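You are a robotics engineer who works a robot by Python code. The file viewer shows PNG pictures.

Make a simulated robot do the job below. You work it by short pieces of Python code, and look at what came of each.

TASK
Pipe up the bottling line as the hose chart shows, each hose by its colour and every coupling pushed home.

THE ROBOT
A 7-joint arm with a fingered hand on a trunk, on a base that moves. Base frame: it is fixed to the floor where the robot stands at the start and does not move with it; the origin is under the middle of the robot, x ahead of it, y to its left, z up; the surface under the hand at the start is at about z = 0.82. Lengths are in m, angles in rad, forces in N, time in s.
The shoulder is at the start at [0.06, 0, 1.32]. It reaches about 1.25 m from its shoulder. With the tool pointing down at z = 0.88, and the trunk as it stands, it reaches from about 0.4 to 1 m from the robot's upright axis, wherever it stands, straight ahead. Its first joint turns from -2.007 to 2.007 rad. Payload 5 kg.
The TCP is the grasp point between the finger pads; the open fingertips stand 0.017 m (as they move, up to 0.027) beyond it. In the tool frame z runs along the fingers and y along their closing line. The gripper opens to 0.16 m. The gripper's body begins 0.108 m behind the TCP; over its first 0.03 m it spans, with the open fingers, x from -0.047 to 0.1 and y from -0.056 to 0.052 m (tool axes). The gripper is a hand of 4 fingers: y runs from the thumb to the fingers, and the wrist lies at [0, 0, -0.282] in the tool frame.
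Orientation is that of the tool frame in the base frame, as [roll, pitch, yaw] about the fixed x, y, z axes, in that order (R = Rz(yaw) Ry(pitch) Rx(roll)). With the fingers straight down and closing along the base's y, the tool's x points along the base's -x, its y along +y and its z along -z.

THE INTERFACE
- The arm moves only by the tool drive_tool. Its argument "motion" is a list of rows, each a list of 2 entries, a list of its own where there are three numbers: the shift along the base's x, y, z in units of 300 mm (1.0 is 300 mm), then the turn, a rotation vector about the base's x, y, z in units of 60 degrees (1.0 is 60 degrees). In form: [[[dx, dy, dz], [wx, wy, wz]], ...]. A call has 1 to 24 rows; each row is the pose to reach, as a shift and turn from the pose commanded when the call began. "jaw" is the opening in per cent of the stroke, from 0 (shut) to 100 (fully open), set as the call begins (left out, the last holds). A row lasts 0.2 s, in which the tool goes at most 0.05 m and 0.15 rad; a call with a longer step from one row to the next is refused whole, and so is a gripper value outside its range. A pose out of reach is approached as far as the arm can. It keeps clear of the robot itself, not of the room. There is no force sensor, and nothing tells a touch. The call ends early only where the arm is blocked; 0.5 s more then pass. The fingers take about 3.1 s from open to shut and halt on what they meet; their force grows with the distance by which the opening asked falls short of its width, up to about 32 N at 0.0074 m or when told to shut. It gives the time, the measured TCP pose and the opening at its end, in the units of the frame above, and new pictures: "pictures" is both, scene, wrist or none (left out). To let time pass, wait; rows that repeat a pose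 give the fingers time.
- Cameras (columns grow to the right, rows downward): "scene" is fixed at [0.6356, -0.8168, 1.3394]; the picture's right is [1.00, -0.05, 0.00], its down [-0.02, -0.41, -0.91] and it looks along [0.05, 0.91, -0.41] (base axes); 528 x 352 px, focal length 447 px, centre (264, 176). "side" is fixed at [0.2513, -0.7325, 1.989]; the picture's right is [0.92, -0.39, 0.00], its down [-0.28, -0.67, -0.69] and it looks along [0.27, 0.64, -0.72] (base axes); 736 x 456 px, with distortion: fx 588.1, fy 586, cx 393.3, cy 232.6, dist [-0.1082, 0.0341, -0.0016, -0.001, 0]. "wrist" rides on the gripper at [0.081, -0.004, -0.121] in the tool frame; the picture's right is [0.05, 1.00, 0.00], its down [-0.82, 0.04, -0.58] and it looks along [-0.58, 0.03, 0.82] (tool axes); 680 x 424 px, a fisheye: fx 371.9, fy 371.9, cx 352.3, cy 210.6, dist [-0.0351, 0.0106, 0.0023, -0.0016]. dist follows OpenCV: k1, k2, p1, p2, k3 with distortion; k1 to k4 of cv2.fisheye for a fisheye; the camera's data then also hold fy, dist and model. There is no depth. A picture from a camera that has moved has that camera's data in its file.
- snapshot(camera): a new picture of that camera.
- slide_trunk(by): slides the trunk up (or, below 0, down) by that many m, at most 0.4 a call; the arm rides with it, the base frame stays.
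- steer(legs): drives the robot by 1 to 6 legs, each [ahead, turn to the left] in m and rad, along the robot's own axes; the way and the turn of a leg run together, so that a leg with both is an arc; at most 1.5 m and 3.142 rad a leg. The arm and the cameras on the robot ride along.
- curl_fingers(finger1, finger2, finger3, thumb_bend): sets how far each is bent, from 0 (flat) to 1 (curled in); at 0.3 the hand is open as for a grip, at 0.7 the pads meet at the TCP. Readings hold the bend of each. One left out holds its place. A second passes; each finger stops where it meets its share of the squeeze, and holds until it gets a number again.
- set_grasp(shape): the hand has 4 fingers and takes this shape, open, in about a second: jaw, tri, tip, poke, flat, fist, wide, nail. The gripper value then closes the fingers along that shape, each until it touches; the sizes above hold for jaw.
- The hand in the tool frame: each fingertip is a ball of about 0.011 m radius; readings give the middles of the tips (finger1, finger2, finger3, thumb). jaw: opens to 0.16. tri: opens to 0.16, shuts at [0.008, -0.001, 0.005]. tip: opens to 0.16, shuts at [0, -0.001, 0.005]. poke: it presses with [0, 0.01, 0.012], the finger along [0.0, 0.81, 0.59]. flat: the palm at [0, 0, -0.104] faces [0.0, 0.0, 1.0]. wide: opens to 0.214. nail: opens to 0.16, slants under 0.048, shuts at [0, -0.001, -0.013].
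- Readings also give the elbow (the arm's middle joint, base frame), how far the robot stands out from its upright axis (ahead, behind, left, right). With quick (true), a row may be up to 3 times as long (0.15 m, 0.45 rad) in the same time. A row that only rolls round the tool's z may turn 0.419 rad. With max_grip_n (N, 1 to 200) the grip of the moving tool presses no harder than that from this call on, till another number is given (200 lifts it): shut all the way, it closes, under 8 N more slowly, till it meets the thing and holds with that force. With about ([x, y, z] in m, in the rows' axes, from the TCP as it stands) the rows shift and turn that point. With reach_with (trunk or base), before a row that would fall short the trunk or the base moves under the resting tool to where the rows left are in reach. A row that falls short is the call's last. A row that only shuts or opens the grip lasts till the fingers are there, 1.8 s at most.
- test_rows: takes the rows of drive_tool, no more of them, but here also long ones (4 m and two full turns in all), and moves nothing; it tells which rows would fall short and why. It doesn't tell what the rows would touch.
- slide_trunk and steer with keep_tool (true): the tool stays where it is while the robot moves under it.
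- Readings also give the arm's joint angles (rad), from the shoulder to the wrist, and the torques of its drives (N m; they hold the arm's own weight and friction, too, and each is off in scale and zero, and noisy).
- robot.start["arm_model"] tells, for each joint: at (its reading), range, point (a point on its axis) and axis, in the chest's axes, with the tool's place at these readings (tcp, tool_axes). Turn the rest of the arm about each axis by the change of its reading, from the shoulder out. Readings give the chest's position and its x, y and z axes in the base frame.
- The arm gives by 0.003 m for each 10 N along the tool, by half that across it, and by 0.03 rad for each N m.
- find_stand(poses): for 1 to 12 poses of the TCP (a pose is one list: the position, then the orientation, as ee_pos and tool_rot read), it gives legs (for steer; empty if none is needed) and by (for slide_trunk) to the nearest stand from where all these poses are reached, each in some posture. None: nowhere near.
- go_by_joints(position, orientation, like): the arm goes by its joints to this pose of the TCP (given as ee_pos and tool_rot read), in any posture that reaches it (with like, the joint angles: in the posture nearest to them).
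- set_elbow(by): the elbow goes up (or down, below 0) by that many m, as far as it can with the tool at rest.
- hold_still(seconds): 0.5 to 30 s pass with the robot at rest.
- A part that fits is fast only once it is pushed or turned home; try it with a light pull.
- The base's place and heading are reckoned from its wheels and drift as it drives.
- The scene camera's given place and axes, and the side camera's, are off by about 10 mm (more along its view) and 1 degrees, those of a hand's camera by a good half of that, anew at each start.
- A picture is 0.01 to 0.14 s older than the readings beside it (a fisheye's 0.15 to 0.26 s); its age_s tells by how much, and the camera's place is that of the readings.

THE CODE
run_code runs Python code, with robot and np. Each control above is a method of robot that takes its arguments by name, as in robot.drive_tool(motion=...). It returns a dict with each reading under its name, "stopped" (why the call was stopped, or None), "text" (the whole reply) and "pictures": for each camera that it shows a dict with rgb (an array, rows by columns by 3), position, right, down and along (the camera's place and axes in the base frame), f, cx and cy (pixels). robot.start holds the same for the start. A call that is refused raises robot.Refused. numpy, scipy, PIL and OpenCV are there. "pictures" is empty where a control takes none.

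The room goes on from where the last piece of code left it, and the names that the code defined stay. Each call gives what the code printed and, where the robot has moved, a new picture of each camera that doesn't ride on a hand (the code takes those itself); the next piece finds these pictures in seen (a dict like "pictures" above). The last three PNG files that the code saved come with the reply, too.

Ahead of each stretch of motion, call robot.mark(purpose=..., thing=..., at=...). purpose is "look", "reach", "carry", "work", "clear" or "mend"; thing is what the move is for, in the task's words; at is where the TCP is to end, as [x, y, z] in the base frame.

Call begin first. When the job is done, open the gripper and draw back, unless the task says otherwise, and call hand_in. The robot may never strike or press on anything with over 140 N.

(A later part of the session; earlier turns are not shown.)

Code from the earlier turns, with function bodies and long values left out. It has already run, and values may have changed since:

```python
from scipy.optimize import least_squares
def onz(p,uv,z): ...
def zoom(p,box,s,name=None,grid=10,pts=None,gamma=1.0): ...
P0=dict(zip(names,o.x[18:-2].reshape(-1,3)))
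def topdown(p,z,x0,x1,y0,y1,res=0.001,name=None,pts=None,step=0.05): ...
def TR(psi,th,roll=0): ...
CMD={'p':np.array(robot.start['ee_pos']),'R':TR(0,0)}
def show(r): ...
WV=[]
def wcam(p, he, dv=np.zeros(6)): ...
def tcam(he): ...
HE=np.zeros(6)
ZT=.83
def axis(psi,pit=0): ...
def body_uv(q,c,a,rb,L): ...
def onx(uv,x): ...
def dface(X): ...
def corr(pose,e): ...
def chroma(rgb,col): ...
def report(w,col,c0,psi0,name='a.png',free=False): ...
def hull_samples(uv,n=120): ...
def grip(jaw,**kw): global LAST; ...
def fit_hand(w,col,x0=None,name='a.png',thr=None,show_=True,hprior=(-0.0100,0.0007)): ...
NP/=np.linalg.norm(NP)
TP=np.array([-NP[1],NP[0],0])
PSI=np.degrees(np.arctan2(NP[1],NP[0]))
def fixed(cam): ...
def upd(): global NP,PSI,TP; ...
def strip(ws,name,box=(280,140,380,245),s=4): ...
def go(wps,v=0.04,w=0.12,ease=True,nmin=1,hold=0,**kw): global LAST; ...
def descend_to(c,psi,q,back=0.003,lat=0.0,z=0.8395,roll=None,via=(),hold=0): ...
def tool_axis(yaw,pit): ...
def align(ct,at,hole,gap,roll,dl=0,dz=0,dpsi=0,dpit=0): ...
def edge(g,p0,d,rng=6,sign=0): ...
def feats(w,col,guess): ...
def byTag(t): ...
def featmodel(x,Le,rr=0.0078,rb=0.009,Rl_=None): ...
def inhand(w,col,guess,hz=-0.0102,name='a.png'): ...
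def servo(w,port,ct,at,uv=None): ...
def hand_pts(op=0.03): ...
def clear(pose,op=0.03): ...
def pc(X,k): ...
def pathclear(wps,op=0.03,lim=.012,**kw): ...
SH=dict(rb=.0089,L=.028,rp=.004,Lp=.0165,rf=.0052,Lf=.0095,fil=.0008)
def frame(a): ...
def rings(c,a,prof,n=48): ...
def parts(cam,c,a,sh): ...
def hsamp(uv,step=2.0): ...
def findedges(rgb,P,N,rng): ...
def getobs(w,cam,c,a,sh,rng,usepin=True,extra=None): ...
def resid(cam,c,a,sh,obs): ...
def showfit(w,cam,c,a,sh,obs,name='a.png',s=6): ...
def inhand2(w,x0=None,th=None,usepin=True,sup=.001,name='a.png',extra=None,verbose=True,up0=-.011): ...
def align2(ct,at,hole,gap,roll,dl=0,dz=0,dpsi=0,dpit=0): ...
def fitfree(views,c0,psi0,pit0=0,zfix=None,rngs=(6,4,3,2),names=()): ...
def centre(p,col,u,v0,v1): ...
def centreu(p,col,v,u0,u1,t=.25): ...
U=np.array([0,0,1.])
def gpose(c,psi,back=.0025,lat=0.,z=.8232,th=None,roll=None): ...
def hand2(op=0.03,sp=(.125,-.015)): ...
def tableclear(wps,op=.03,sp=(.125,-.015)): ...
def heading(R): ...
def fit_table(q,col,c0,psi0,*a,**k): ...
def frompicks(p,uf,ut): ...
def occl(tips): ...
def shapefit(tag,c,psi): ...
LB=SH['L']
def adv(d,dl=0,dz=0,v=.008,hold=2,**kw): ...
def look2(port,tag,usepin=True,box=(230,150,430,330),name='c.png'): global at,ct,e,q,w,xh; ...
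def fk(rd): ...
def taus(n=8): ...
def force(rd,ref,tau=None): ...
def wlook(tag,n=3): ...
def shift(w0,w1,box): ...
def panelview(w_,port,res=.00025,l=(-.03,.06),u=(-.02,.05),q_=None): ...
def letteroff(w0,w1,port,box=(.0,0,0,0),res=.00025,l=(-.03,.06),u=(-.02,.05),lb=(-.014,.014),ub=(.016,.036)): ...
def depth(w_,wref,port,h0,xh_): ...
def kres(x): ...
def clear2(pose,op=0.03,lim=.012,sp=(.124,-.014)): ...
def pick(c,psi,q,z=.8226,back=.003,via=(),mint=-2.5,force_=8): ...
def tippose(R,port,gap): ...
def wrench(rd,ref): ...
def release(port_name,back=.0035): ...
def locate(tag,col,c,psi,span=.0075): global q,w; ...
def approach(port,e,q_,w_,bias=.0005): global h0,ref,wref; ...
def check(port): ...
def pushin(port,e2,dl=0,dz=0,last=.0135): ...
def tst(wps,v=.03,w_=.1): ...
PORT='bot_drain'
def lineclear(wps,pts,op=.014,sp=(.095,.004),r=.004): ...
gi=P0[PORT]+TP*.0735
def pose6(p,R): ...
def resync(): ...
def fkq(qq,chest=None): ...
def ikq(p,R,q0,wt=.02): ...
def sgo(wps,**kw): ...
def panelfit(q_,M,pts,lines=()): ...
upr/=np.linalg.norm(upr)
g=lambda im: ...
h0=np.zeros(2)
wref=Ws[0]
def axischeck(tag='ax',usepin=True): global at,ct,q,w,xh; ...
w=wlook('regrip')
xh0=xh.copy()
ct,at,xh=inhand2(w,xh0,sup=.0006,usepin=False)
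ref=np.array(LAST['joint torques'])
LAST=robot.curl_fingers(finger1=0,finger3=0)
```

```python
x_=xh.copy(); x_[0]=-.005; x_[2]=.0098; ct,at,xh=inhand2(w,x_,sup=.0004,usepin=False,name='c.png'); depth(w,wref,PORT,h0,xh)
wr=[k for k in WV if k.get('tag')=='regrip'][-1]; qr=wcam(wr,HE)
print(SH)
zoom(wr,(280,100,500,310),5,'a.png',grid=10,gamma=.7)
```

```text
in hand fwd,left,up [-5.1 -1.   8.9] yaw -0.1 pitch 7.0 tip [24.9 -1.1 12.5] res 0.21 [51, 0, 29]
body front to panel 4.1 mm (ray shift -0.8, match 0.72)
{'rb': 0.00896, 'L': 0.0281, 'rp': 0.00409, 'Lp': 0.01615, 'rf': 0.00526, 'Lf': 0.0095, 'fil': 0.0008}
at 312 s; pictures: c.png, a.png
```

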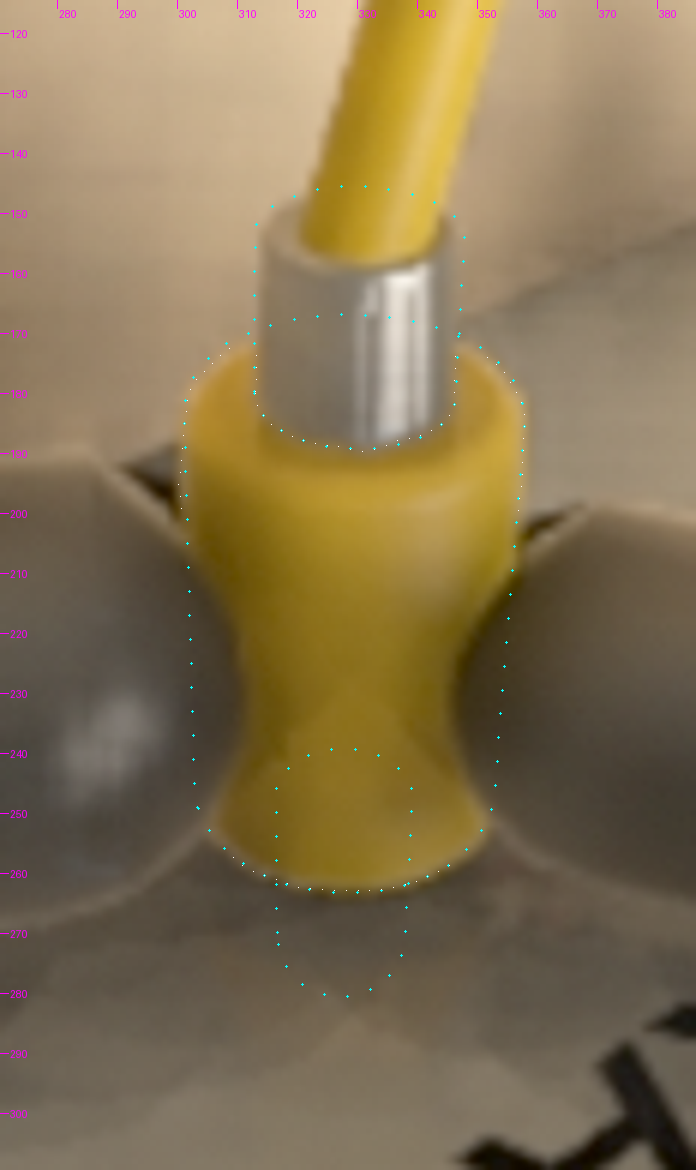

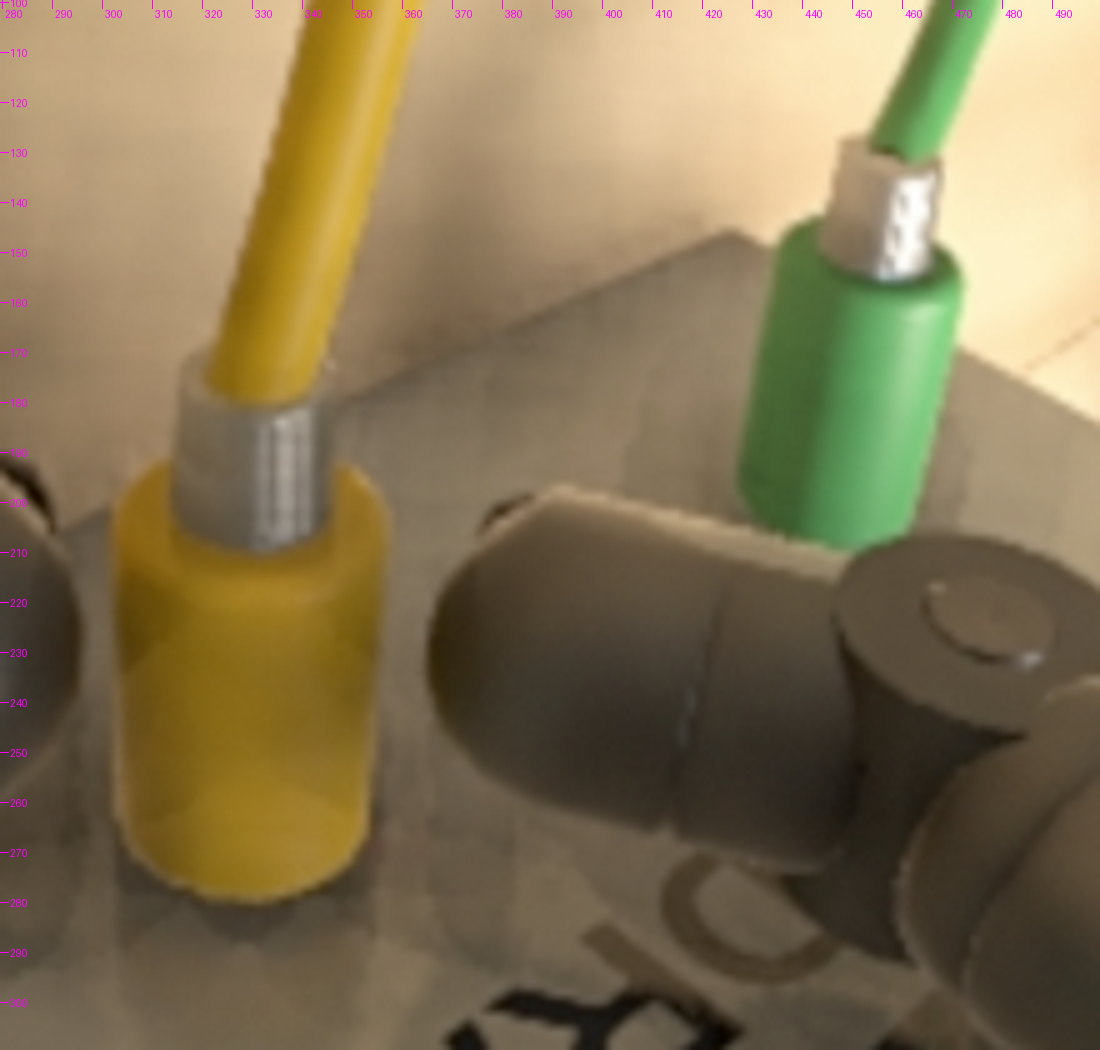

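```python
robot.mark(purpose='mend',thing='yellow coupling in BOTTLER DRAIN, grip slid',at=[0.911,-0.302,0.861])
go([(CMD['p']-NP*.0042,CMD['R'])],hold=2,jaw=14,max_grip_n=26)
go([(CMD['p']-NP*.0085+upr*.0005,CMD['R'])],v=.005,hold=1)
ref=np.array(LAST['joint torques'])
w=wlook('regrip2'); xh0=xh.copy(); xh0[0]=.003; xh0[2]=.0100; ct,at,xh=inhand2(w,xh0,sup=.0006,usepin=False); depth(w,wref,PORT,h0,xh)
```

```text
t 313.2 stopped None pos [0.9189, -0.2996, 0.8601] err mm [-0.1  0.3 -0.5] rot err [0.0021 0.0008 0.0019]
  bend [0.05, 0.71, 0.0, 0.54] tips [[0.0301, 0.1203, -0.0114], [0.0, 0.0196, -0.0123], [-0.0303, 0.1269, -0.0174], [-0.0008, -0.0235, -0.0146]]
  q [0.318, 1.616, -0.764, 0.822, -1.88, -1.684, 0.295] tau [-0.86, -52.24, -10.11, -5.99, 0.22, -1.57, 0.22] elbow [0.7028, -0.1829, 1.3046]
t 314.0 stopped None pos [0.9118, -0.302, 0.8615] err mm [0.9 0.3 0.6] rot err [ 0.0023 -0.0002  0.0019]
  bend [0.02, 0.7, 0.01, 0.55] tips [[0.0303, 0.1245, -0.0138], [-0.0004, 0.0215, -0.0112], [-0.0295, 0.1247, -0.0148], [-0.0005, -0.0248, -0.0142]]
  q [0.312, 1.607, -0.766, 0.85, -1.883, -1.681, 0.274] tau [-0.54, -51.79, -10.24, -5.97, 0.16, -1.75, 0.19] elbow [0.7039, -0.1799, 1.305]
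in hand fwd,left,up [ 2.4 -0.7 10.4] yaw 0.5 pitch 7.7 tip [32.3 -0.5 14.4] res 0.20 [106, 0, 29]
body front to panel 4.0 mm (ray shift -1.5, match 0.86)
at 314 s; pictures: scene, side, a.png
```

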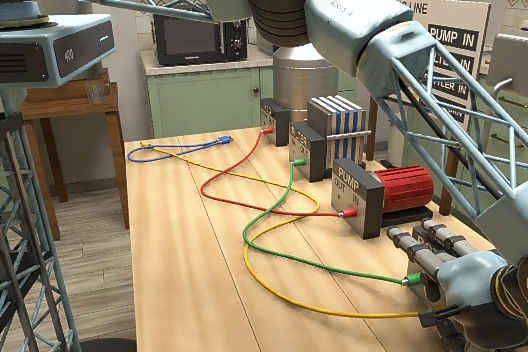

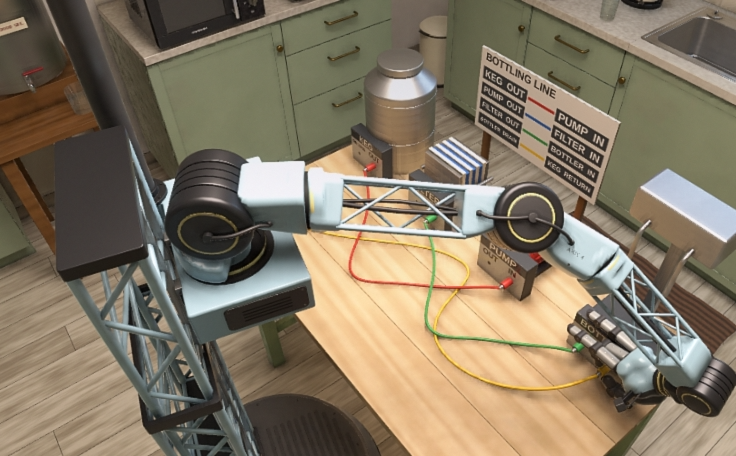

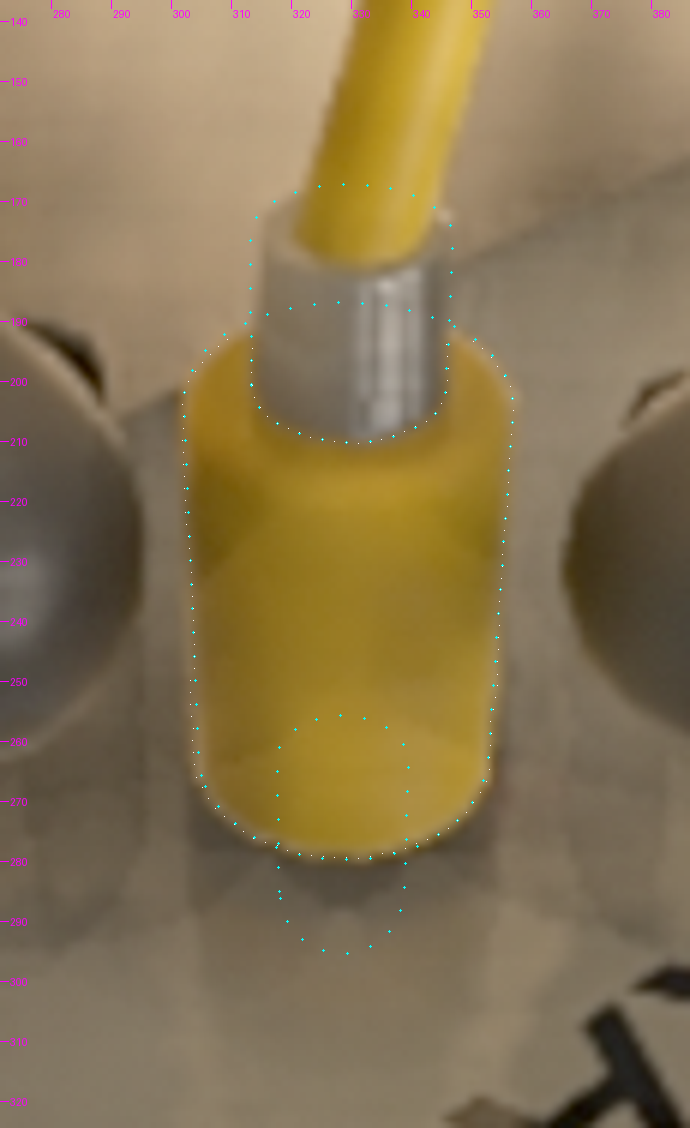

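```python
def pairfit(w_,Hy,Hg,gy0=.004,name='a.png',sep=None,verbose=True):
    q_=wcam(w_,HE); sep=(Hg-Hy) if sep is None else sep
    x=np.array([0,0,0,gy0,0,0,0,0.])
    def un(x):
        O=Hy+NP*x[0]+TP*x[1]+U*x[2]; ay=axis(PSI+x[4],x[5]); ag=axis(PSI+x[6],x[7])
        return (O-ay*(x[3]+LB/2),ay),(O+sep-ag*(LB/2),ag)
    for rng in (7,5,3,2,2):
        O=[getobs(w_,q_,c,a,SH,rng,False) for c,a in un(x)]
        def fun(x):
            r=np.concatenate([resid(q_,c,a,SH,o) for (c,a),o in zip(un(x),O)]); r=np.sign(r)*np.sqrt(np.log1p((r/.5)**2))
            return np.r_[r,x[4]/2,x[5]/2,x[6]/.3,x[7]/.3]
        x=least_squares(fun,x,x_scale=[.001]*4+[1]*4).x
    print('panel offset',np.round(x[:3]*1000,1),'gap %.1f'%(x[3]*1000),'angles',np.round(x[4:],1),[len(o[0]) for o in O])
    if name:
        for (c,a),o,nm in zip(un(x),O,(name,'b.png')): showfit(w_,q_,c,a,SH,o,nm)
    return x
_=pairfit(w,P0[PORT],P0[PORT]+TP*.0764)
```

```text
panel offset [1.2 1.  1.1] gap 5.0 angles [-2.9  1.   0.6  1.3] [105, 62]
at 314 s; pictures: a.png, b.png
```

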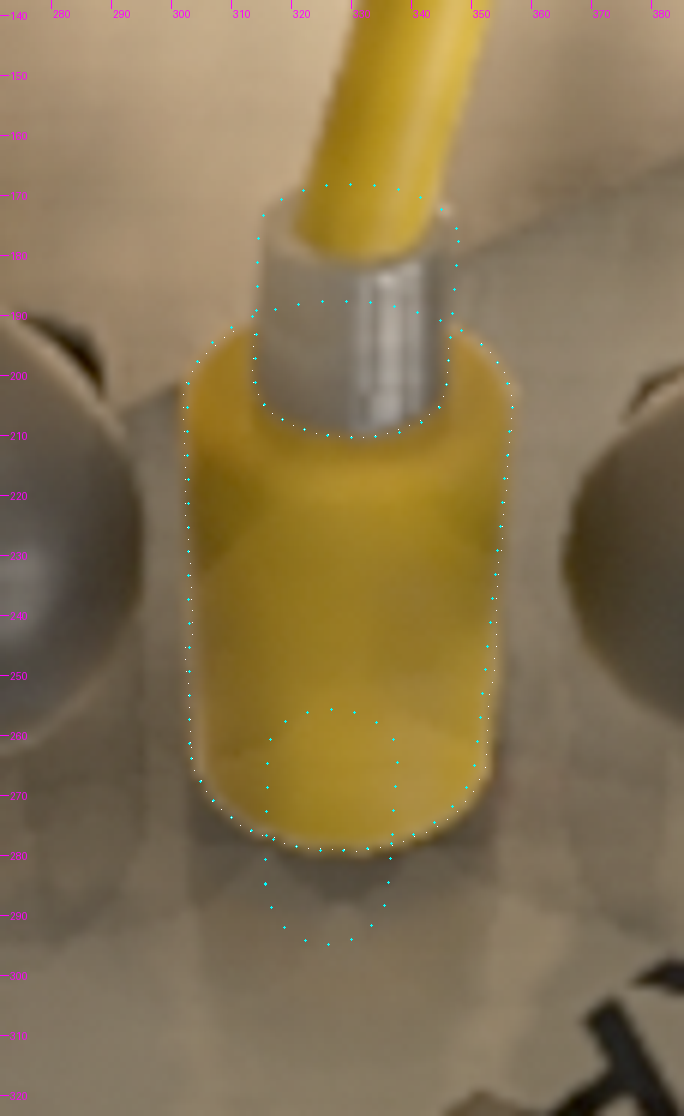

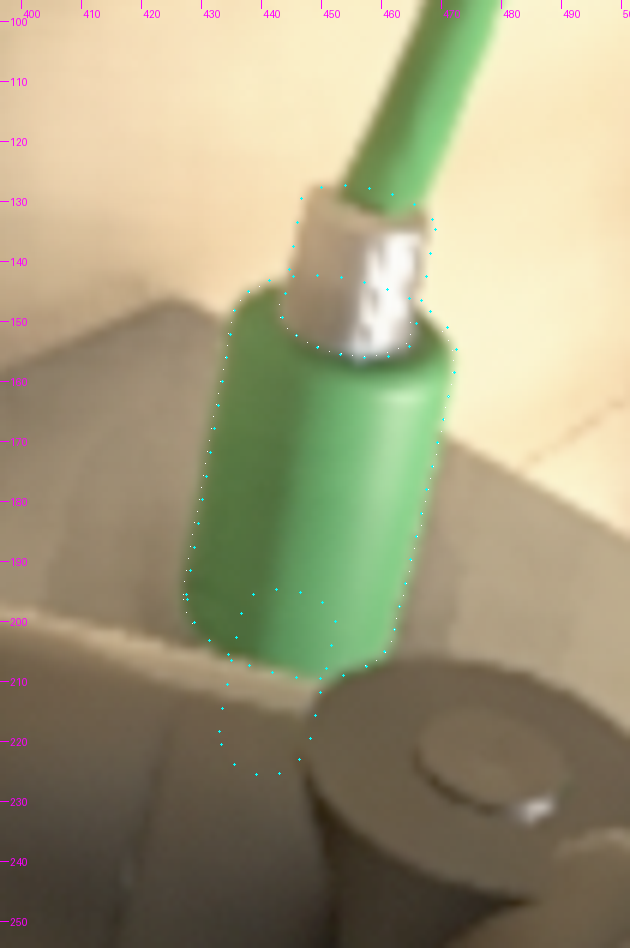

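```python
grip(0,max_grip_n=26)
LAST=robot.curl_fingers(finger1=0,finger3=0); show(LAST)
robot.mark(purpose='work',thing='push yellow coupling home in BOTTLER DRAIN',at=[0.917,-0.300,0.861])
go([(CMD['p']+NP*.0105+upr*.0005,CMD['R'])],v=.003,hold=2); print('F',force(LAST,ref))
w=wlook('push2'); zoom(w,(230,130,430,330),5,'c.png',grid=10,gamma=.7)
```

```text
t 315.3 stopped None pos [0.9112, -0.3021, 0.8611] err mm [0.3 0.2 0.2] rot err [0.005  0.0014 0.005 ]
  bend [0.11, 0.73, 0.08, 0.57] tips [[0.0301, 0.1144, -0.0058], [0.0005, 0.0145, -0.0121], [-0.0303, 0.1185, -0.0093], [0.0001, -0.0199, -0.0145]]
  q [0.314, 1.607, -0.766, 0.85, -1.883, -1.682, 0.272] tau [0.53, -50.02, -10.6, -6.72, -0.04, -1.35, 0.24] elbow [0.7039, -0.1799, 1.305]
  width 0.0102
t 316.3 stopped None pos [0.9111, -0.3024, 0.8608] err mm [ 0.2 -0.1 -0.1] rot err [0.0021 0.0008 0.0039]
  bend [0.0, 0.73, 0.0, 0.57] tips [[0.0297, 0.1256, -0.0159], [0.0005, 0.0145, -0.0121], [-0.03, 0.1261, -0.0166], [-0.0007, -0.019, -0.014]]
  q [0.312, 1.607, -0.766, 0.852, -1.883, -1.681, 0.274] tau [-0.66, -50.63, -11.37, -5.94, -0.04, -1.61, 0.46] elbow [0.7039, -0.1799, 1.305]
t 317.8 stopped None pos [0.9165, -0.3013, 0.8598] err mm [-4.6 -1.3 -1.5] rot err [0.0016 0.0027 0.0009]
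  bend [0.0, 0.73, 0.0, 0.58] tips [[0.0297, 0.1256, -0.0159], [0.0, 0.0148, -0.0117], [-0.0302, 0.1266, -0.016], [0.0005, -0.0184, -0.0144]]
  q [0.319, 1.616, -0.764, 0.82, -1.881, -1.686, 0.297] tau [-4.8, -56.82, -7.59, -9.71, 2.57, 0.47, 0.21] elbow [0.7018, -0.1847, 1.3029]
F [11.  -3.6 -3. ]
at 318 s; pictures: scene, side, c.png
```

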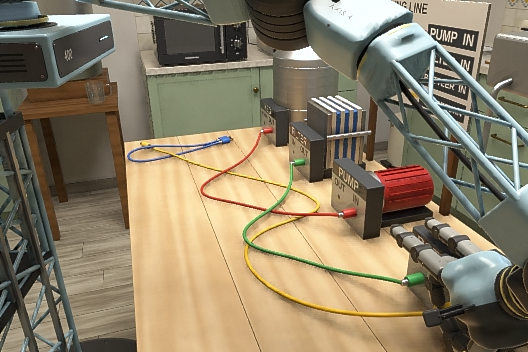

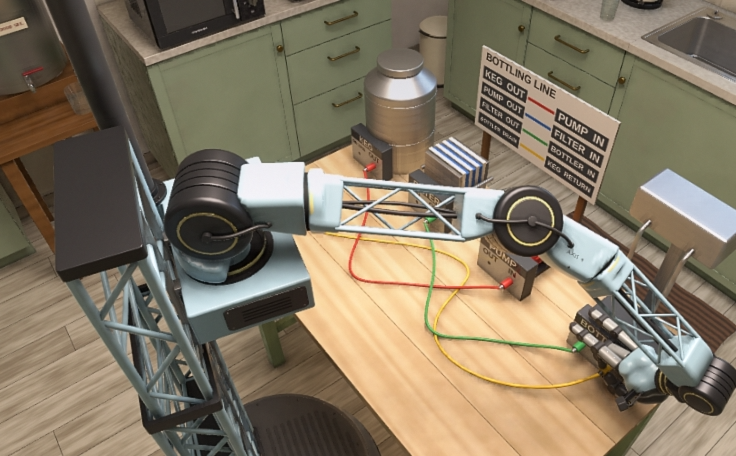

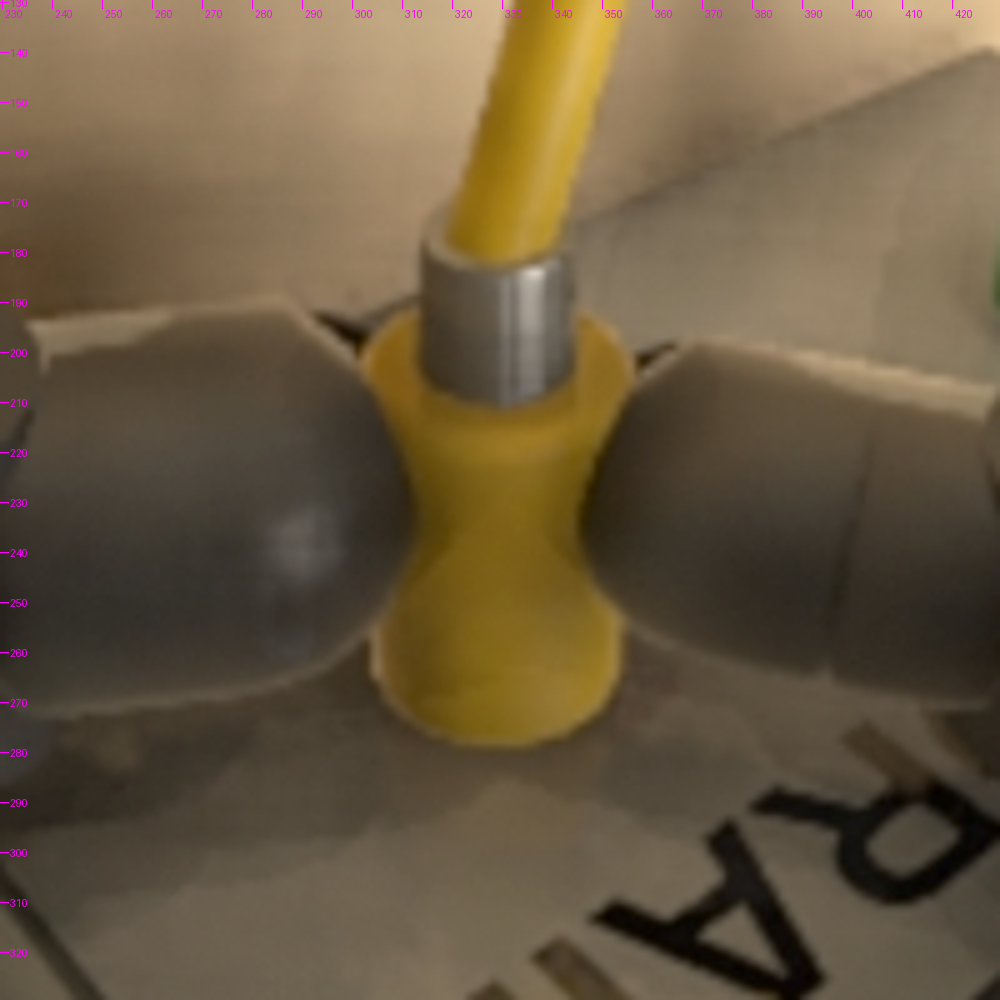

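```python
ct,at,xh=inhand2(w,xh,sup=.0004,usepin=False,name=None); depth(w,wref,PORT,h0,xh)
_=pairfit(w,P0[PORT],P0[PORT]+TP*.0764,gy0=0,name=None)
```

```text
in hand fwd,left,up [ 2.9 -0.9  9.8] yaw 1.0 pitch 6.5 tip [32.9 -0.3 13.2] res 0.19 [40, 0, 28]
body front to panel -0.7 mm (ray shift -0.8, match 0.81)
panel offset [ 1.4  0.4 -0.8] gap 0.4 angles [-1.8  0.8  0.2  0.9] [39, 78]
at 318 s; pictures: none, as the robot has not moved
```

```python
adv(.002,v=.003,hold=0); print('F',force(LAST,ref))
adv(-.0108,v=.004,hold=1); print('F',force(LAST,ref))
w=wlook('pull'); ct,at,xh=inhand2(w,xh,sup=.0004,usepin=False,name=None); depth(w,wref,PORT,h0,xh)
_=pairfit(w,P0[PORT],P0[PORT]+TP*.0764,gy0=0,name=None)
```

```text
t 318.2 stopped None pos [0.9168, -0.3012, 0.86] err mm [-6.3 -1.7 -1.3] rot err [ 0.0016  0.0027 -0.0011]
  bend [0.0, 0.73, 0.0, 0.58] tips [[0.0297, 0.1256, -0.0159], [0.0, 0.0148, -0.0117], [-0.0302, 0.1266, -0.016], [-0.0001, -0.0193, -0.0142]]
  q [0.319, 1.616, -0.764, 0.82, -1.881, -1.684, 0.298] tau [-7.18, -59.06, -5.58, -11.06, 3.28, 0.42, 0.28] elbow [0.7018, -0.1847, 1.3029]
F [13.7 -2.6 -2.4]
t 319.3 stopped None pos [0.9151, -0.3025, 0.8614] err mm [ 2.5 -0.3  0.1] rot err [ 0.0011  0.0005 -0.0001]
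  bend [0.0, 0.73, 0.0, 0.58] tips [[0.0297, 0.1256, -0.0159], [-0.0001, 0.0136, -0.0117], [-0.0302, 0.1266, -0.016], [-0.0001, -0.0193, -0.0142]]
  q [0.312, 1.609, -0.768, 0.843, -1.881, -1.682, 0.283] tau [1.49, -50.75, -10.45, -5.55, -0.81, -3.24, 0.28] elbow [0.7043, -0.1815, 1.3065]
F [-4.9  2.2  3.4]
in hand fwd,left,up [ 3.8 -1.1  9.6] yaw -0.2 pitch 7.5 tip [33.8 -1.2 13.5] res 0.19 [40, 0, 24]
body front to panel -0.5 mm (ray shift -0.9, match 0.82)
panel offset [ 1.1 -0.1 -0.4] gap 0.2 angles [-3.2  0.4  0.3  0.9] [37, 77]
at 319 s; pictures: scene, side
```

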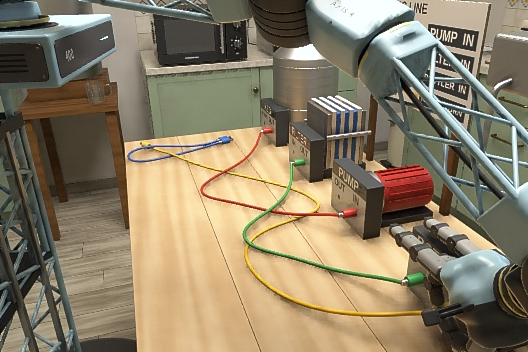

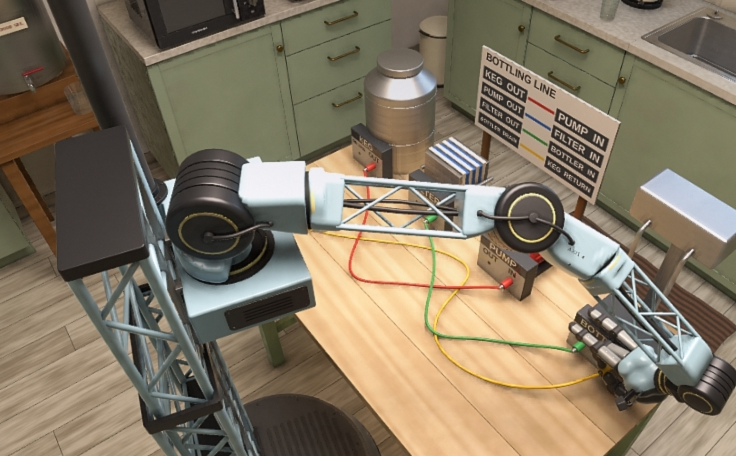

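```python
release('yellow coupling in BOTTLER DRAIN',back=-.0015)
p0_=CMD['p'].copy(); R0_=CMD['R'].copy()
wps=[(p0_-NP*.006+upr*.003,R0_),(p0_-NP*.014+upr*.032,R0_),(p0_-NP*.06+upr*.05+[0,0,.03],TR(PSI+5,5,30)),(np.array([0.78,-0.22,1.0]),TR(35,5,8))]
print(lineclear(wps,[gi,gi-NP*.04,(0.62,-0.06,.835)],r=.009,op=.03,sp=(.125,-.015)))
sgo(wps,v=.03,w=.1,minc=-1,mint=-1.5,turn=70)
LAST=robot.steer(legs=[[-0.178,0.0]]); print(LAST['text'])
resync()
Sc=fixed('scene'); Sd=fixed('side'); zoom(Sc,(370,220,528,352),6,'a.png',grid=20); topdown(Sd,ZT+.006,0.2,0.85,0.1,0.75,0.0006,'c.png')
```

```text
t 320.4 stopped None pos [0.914, -0.3018, 0.8616] err mm [-0.1  0.1  0.3] rot err [0.0011 0.0005 0.0019]
  bend [0.02, 0.7, 0.01, 0.53] tips [[0.0298, 0.125, -0.015], [0.0003, 0.0216, -0.0127], [-0.0302, 0.1266, -0.016], [0.0002, -0.0254, -0.0144]]
  q [0.314, 1.611, -0.766, 0.84, -1.881, -1.682, 0.283] tau [-1.26, -51.53, -9.72, -5.91, 0.37, -1.42, 0.21] elbow [0.7037, -0.1821, 1.307]
{}
near: {'bot/f3': (9.5, [0.909, -0.306, 0.864])} table: {'thumb': 4.8}
t 323.1 stopped None pos [0.7786, -0.2201, 1.0001] err mm [-1.4 -0.1  0.1] rot err [-0.004  -0.0022  0.0025]
  bend [0.01, 0.68, 0.01, 0.53] tips [[0.0298, 0.125, -0.015], [0.0007, 0.0253, -0.0117], [-0.0302, 0.1255, -0.0152], [0.0, -0.0266, -0.0139]]
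  q [-0.276, 1.11, -0.981, 1.955, -1.848, -1.054, -0.48] tau [-0.35, -36.8, -16.97, -4.85, -0.08, -0.49, 0.28] elbow [0.6904, 0.0916, 1.5595]
t: 324.8
ee_pos: [0.6004, -0.2225, 0.9988]
tool_rot: [2.999, 0.084, -2.541]
grip_width: 0.0293
shape: nail
bend: [0.01, 0.68, 0.01, 0.53]
fingertips: [[0.0298, 0.125, -0.015], [0.0007, 0.0253, -0.0117], [-0.0302, 0.1255, -0.0152], [0.0, -0.0266, -0.0139]]
joint angles: [-0.274, 1.112, -0.981, 1.951, -1.854, -1.059, -0.476]
joint torques: [-0.65, -38.11, -15.82, -5.63, -0.01, -0.38, 0.27]
elbow: [0.5148, 0.0894, 1.5578]
trunk travel left (down, up): [-0.712, 0.278]
robot x, y, heading: [0.0037, -0.0021, -0.0]
stands out: [0.665, 0.31, 0.35, 0.35]
chest position: [0.0022, 0.0012, 1.3574]
chest axes: [[1.0, -0.0041, 0.0003], [0.0041, 1.0, 0.0], [-0.0003, 0.0, 1.0]]
every row is in reach
fingertips at the last pose, as now bent (base frame): [[0.506, -0.14, 1.03], [0.587, -0.203, 1.014], [0.555, -0.106, 1.035], [0.617, -0.246, 1.009]]
[[ 0.5049 -0.1405  1.0288]
 [ 0.5856 -0.2043  1.0139]
 [ 0.554  -0.1063  1.0341]
 [ 0.6157 -0.2463  1.0087]]
at 325 s; pictures: scene, side, a.png, c.png
```

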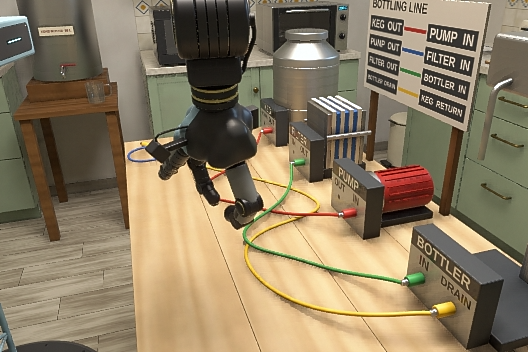

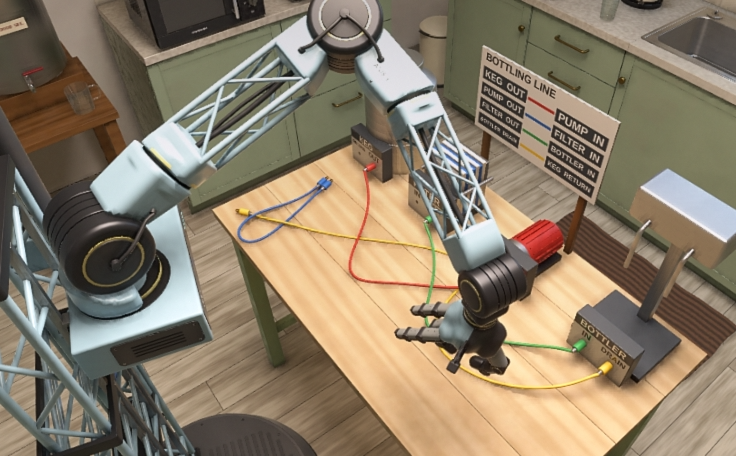

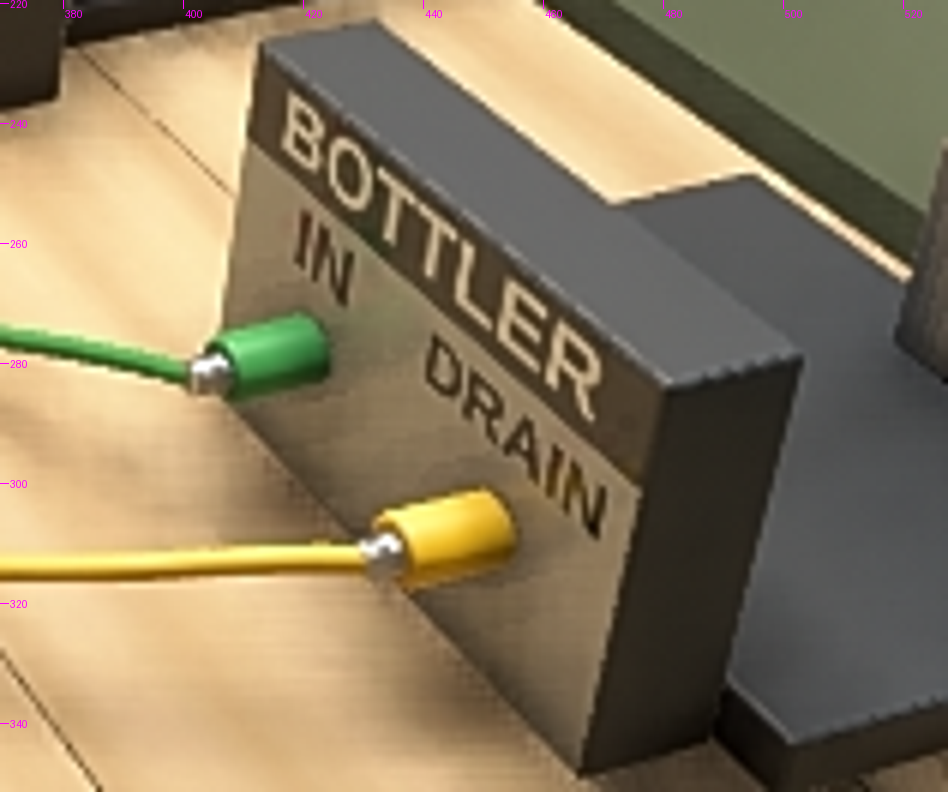

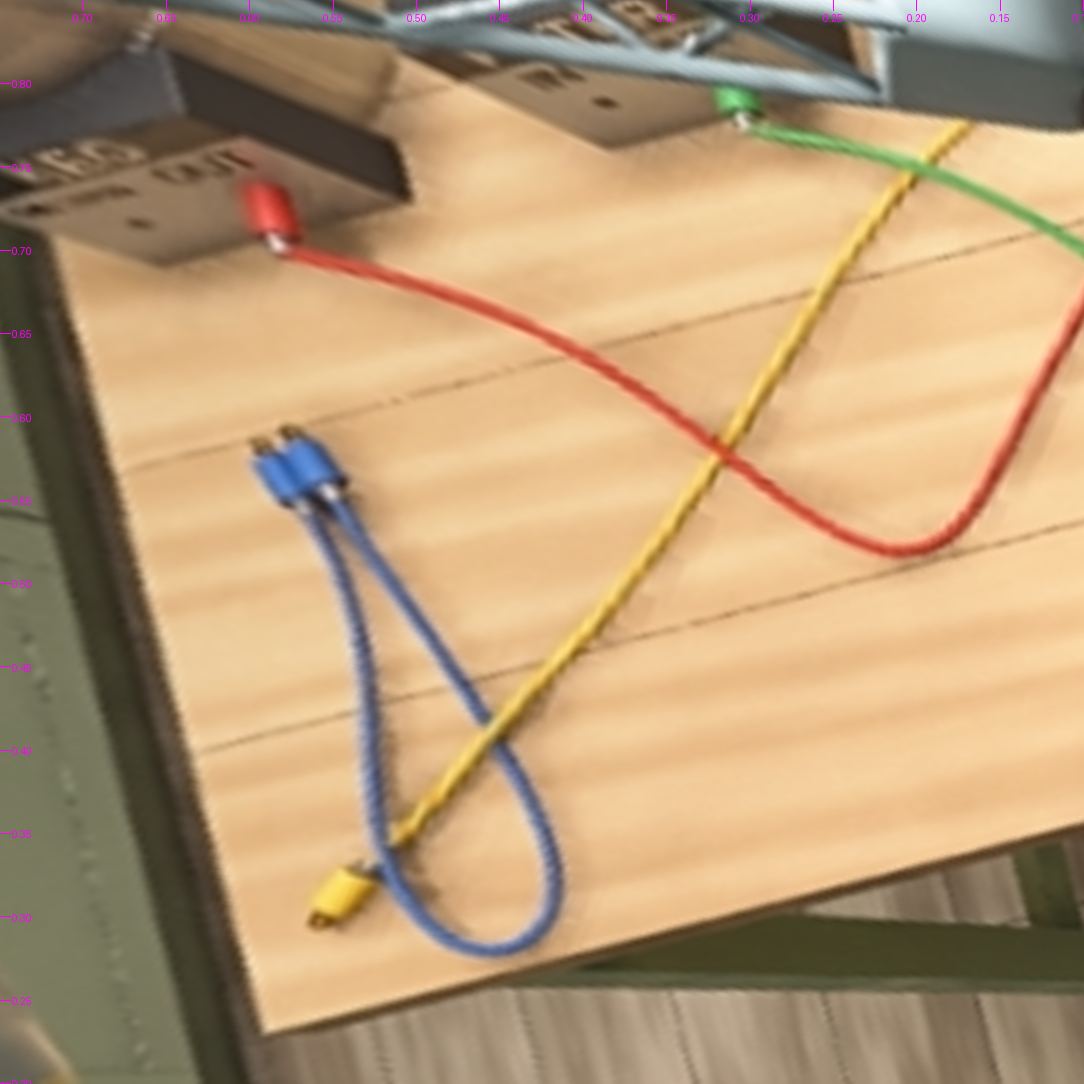

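```python
CMD['p']=np.array([0.6015,-0.2218,0.9995]); 
TH=3; ROLL=3; pt=np.array([0.377,0.483]); psi=137
robot.mark(purpose='reach',thing='yellow hose, second end',at=[0.377,0.483,0.822])
wps=[(np.array([0.54,0.12,1.0]),TR(85,4,5)),(np.array([0.42,0.42,0.92]),TR(130,3,3)),gpose(pt,psi,back=0,z=.851)]
print(tst(wps))
sgo(wps,v=.045,w=.13,hold=1,turn=120,jaw=12)
w=wlook('aboveY2'); q=wcam(w,HE); zoom(w,(0,0,680,424),1.6,'a.png',grid=50,gamma=.8)
```

```text
every row is in reach
t 329.2 stopped None pos [0.3746, 0.4831, 0.8499] err mm [-0.4  1.2 -1.1] rot err [-0.0018  0.0027  0.0004]
  bend [0.01, 0.71, 0.02, 0.56] tips [[0.0298, 0.125, -0.015], [0.0005, 0.0199, -0.0115], [-0.0302, 0.1225, -0.013], [0.0002, -0.0224, -0.0142]]
  q [-1.401, 1.14, -0.52, 1.902, -1.887, -0.567, -0.878] tau [-0.77, -40.58, -10.47, -3.95, -0.17, -0.14, 0.24] elbow [0.1621, 0.4598, 1.5299]
at 329 s; pictures: scene, side, a.png
```

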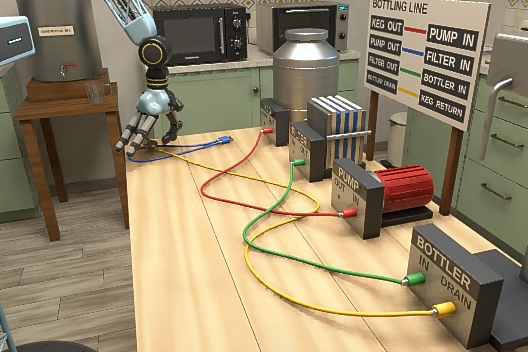

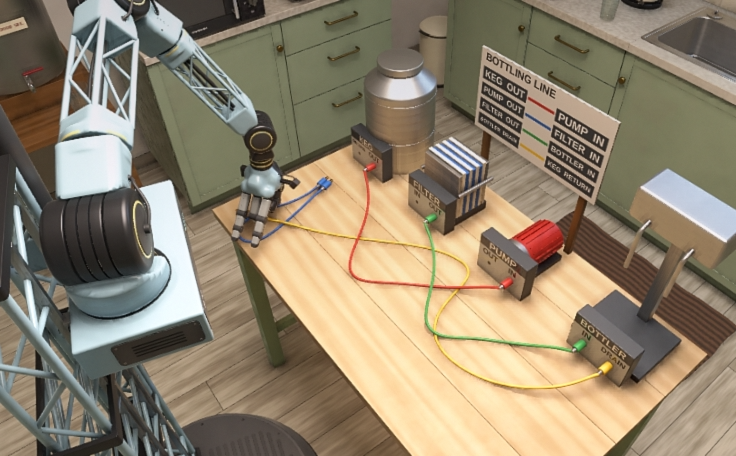

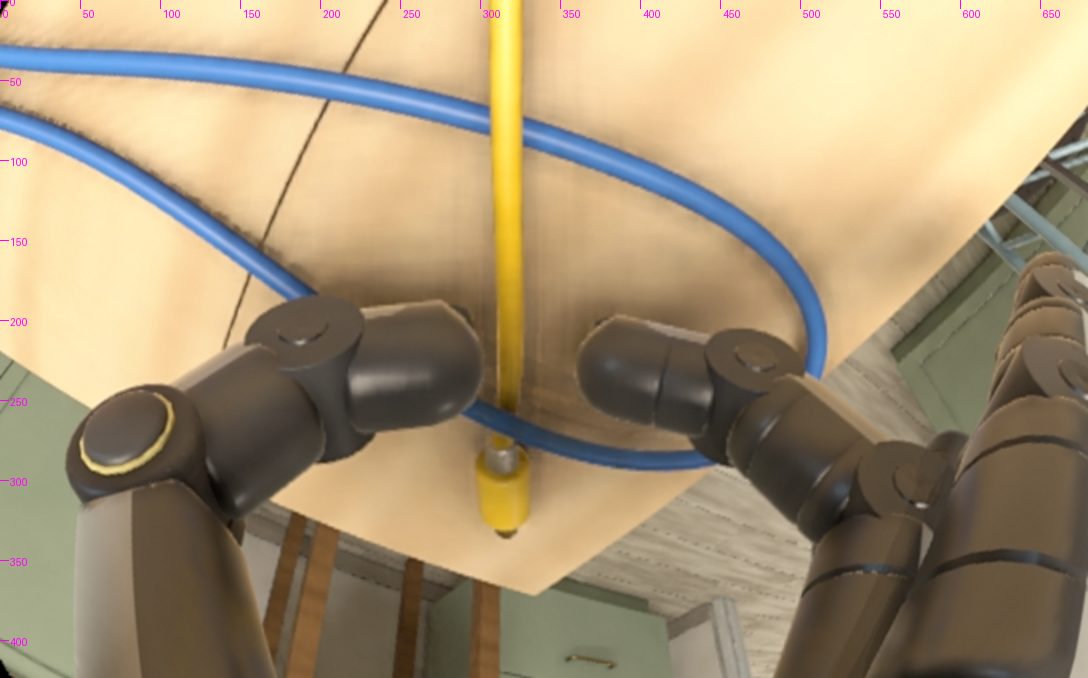

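```python
print(q['tcp'],CMD['p'])
Hs=[]
for v in (100,130,160,190,220,245):
    uv=centreu(w,'yellow',v,300,340); Hs.append(onz(q,uv,ZT+.006)); print(v,np.round(uv,1),np.round(Hs[-1],4))
for nm,uv in dict(f=(313,278),t=(316,332),A=(317,266),A1=(190,185),A2=(150,157),A3=(100,125),B=(317,76),apex=(510,215)).items(): print(nm,np.round(onz(q,np.array(uv,float),ZT+.009),4))
Hs=np.array(Hs); d=Hs[-1]-Hs[0]; print(np.degrees(np.arctan2(d[1],d[0])))
```

```text
[0.3749 0.4825 0.8502] [0.375  0.4819 0.851 ]
100 [316.6 100. ] [0.4034 0.4657 0.8264]
130 [317. 130.] [0.394  0.474  0.8264]
160 [317.8 160. ] [0.3838 0.4829 0.8264]
190 [318.3 190. ] [0.3727 0.4929 0.8264]
220 [318.3 220. ] [0.3604 0.5043 0.8264]
245 [316.9 245. ] [0.3494 0.5156 0.8264]
f [0.3355 0.5315 0.8294]
t [0.2969 0.5665 0.8294]
A [0.3408 0.5236 0.8294]
A1 [0.414  0.5314 0.8294]
A2 [0.4359 0.5335 0.8294]
A3 [0.4635 0.5383 0.8294]
B [0.411  0.4584 0.8294]
apex [0.3035 0.4324 0.8294]
137.23863794317305
at 329 s; pictures: none, as the robot has not moved
```

```python
pt=np.array([0.3808,0.4856]); psi=137.3; ROLL=2.2
e_=q['tcp']-CMD['p']; e_[2]=0
p1,R1_=gpose(pt,psi,back=0,z=.838); p2,R2_=gpose(pt,psi,back=0,z=.8224)
sgo([(p1-e_,R1_),(p2-e_,R2_)],v=0.012,hold=1,mint=-2.5,op=.02)
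w0=wlook('atY2'); zoom(w0,(0,0,680,424),1.6,'b.png',grid=50,gamma=.8)
u_=centreu(w0,'yellow',150,300,360); print(u_)
if abs(u_[0]-330)<14:
    grip(0,max_grip_n=10)
    robot.mark(purpose='carry',thing='yellow hose, second end',at=[0.41,0.455,0.925])
    a_=axis(psi); p0_=CMD['p'].copy()
    sgo([(p0_+[0,0,.014],TR(psi,2,5)),(p0_-a_*.008+[0,0,.05],TR(psi,-4,5))],op=.001,sp=(.095,.004),mint=-12,v=.015,hold=0)
    w=wlook('liftY2'); q=wcam(w,HE); zoom(w,(0,0,680,424),1.6,'a.png',grid=50,gamma=.8)
    for ps_ in (120,137,155):
        print(ps_,[('%d/%d:'%(th_,ro))+('no' if 'fall short' in tst([(p0_-a_*.05+[0,0,.108],TR(ps_,th_,ro))],.02,.09) else 'OK') for th_ in (-35,-45,-55) for ro in (-10,5,20)])
```

```text
near: {} table: {'f2': 1.8, 'thumb': -0.1}
t 330.4 stopped None pos [0.3796, 0.4844, 0.8224] err mm [0.6 0.4 0. ] rot err [-0.0047  0.0039 -0.0054]
  bend [0.01, 0.71, 0.02, 0.56] tips [[0.0298, 0.125, -0.015], [0.0005, 0.0199, -0.0115], [-0.0302, 0.1225, -0.013], [0.0002, -0.0224, -0.0142]]
  q [-1.372, 1.182, -0.485, 1.873, -1.843, -0.531, -0.92] tau [-0.79, -42.02, -9.67, -3.42, -0.02, -0.25, 0.27] elbow [0.1813, 0.4631, 1.512]
[325.6525 150.    ]
t 331.7 stopped None pos [0.3798, 0.4843, 0.8227] err mm [0.8 0.3 0.3] rot err [-0.0047  0.0039 -0.0054]
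  bend [0.01, 0.74, 0.04, 0.61] tips [[0.0298, 0.125, -0.015], [0.0002, 0.0098, -0.0096], [-0.0305, 0.1205, -0.0105], [-0.0002, -0.0158, -0.0122]]
  q [-1.372, 1.182, -0.485, 1.874, -1.843, -0.531, -0.92] tau [-0.99, -42.53, -8.86, -3.26, -0.09, -0.29, 0.21] elbow [0.1813, 0.4631, 1.512]
  width 0.0
near: {} table: {'f3': -0.3, 'f1': -2.9}
t 333.2 stopped None pos [0.385, 0.479, 0.8713] err mm [ 0.1  0.5 -1.1] rot err [-0.0019  0.0011 -0.004 ]
  bend [0.21, 0.75, 0.23, 0.61] tips [[0.0302, 0.1015, 0.0021], [-0.0001, 0.0091, -0.011], [-0.0302, 0.0992, 0.003], [-0.001, -0.0141, -0.013]]
  q [-1.52, 1.161, -0.644, 1.878, -2.04, -0.627, -0.679] tau [0.41, -41.11, -13.97, -3.6, -0.19, 0.03, 0.23] elbow [0.1169, 0.4724, 1.5253]
120 ['-35/-10:OK', '-35/5:OK', '-35/20:OK', '-45/-10:no', '-45/5:OK', '-45/20:OK', '-55/-10:no', '-55/5:no', '-55/20:OK']
137 ['-35/-10:no', '-35/5:OK', '-35/20:OK', '-45/-10:no', '-45/5:no', '-45/20:OK', '-55/-10:no', '-55/5:no', '-55/20:no']
155 ['-35/-10:no', '-35/5:no', '-35/20:OK', '-45/-10:no', '-45/5:no', '-45/20:no', '-55/-10:no', '-55/5:no', '-55/20:no']
at 334 s; pictures: scene, side, b.png, a.png
```

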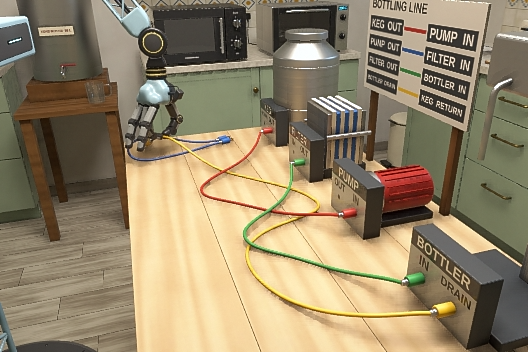

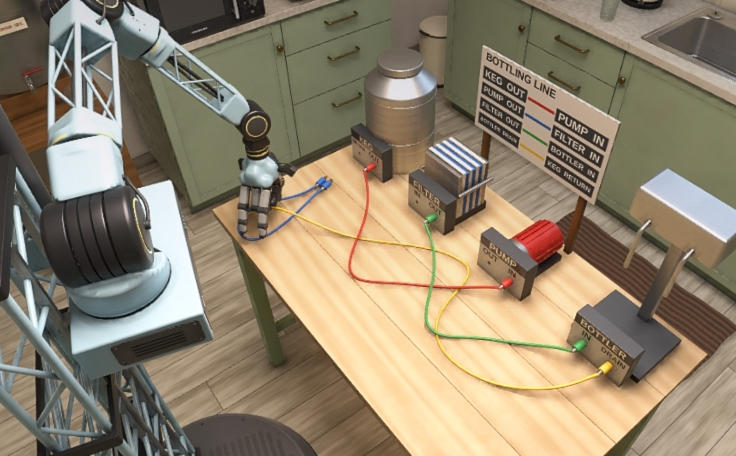

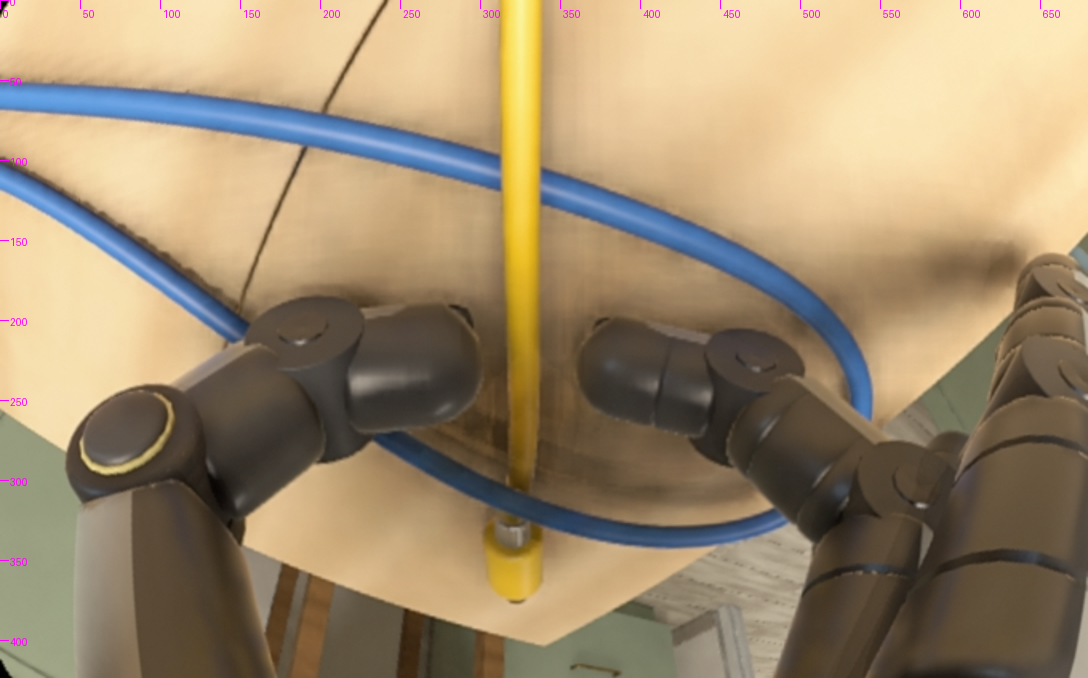

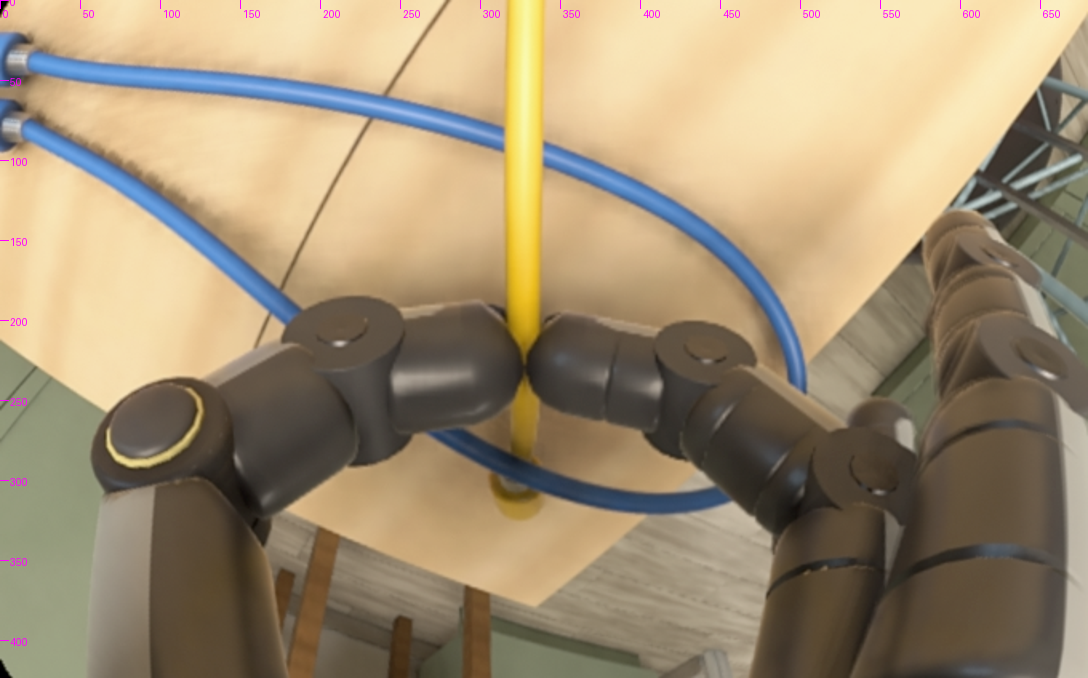

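```python
sgo([(p0_-a_*.055+[0,0,.108],TR(125,-45,14))],op=.001,sp=(.095,.004),v=.02,w=.09,hold=1,turn=70)
w=wlook('liftY2b'); q=wcam(w,HE); zoom(w,(0,0,680,424),1.6,'a.png',grid=50,gamma=.8)
Sc=fixed('scene'); Sd=fixed('side'); zoom(Sc,(100,70,280,190),6,'b.png',grid=20); zoom(Sd,(200,130,380,270),6,'c.png',grid=20)
```

```text
t 336.1 stopped None pos [0.4203, 0.4475, 0.93] err mm [ 0.9  0.8 -0.4] rot err [0.0023 0.0021 0.0028]
  bend [0.27, 0.75, 0.27, 0.61] tips [[0.0299, 0.0947, 0.0045], [-0.0001, 0.0091, -0.011], [-0.0303, 0.0936, 0.0048], [-0.001, -0.0141, -0.013]]
  q [-1.77, 1.442, -0.913, 1.588, -2.686, -1.073, 0.115] tau [-0.63, -42.22, -18.99, -2.64, -0.96, -0.94, 0.18] elbow [0.0007, 0.4986, 1.3994]
at 336 s; pictures: scene, side, a.png, b.png, c.png
```

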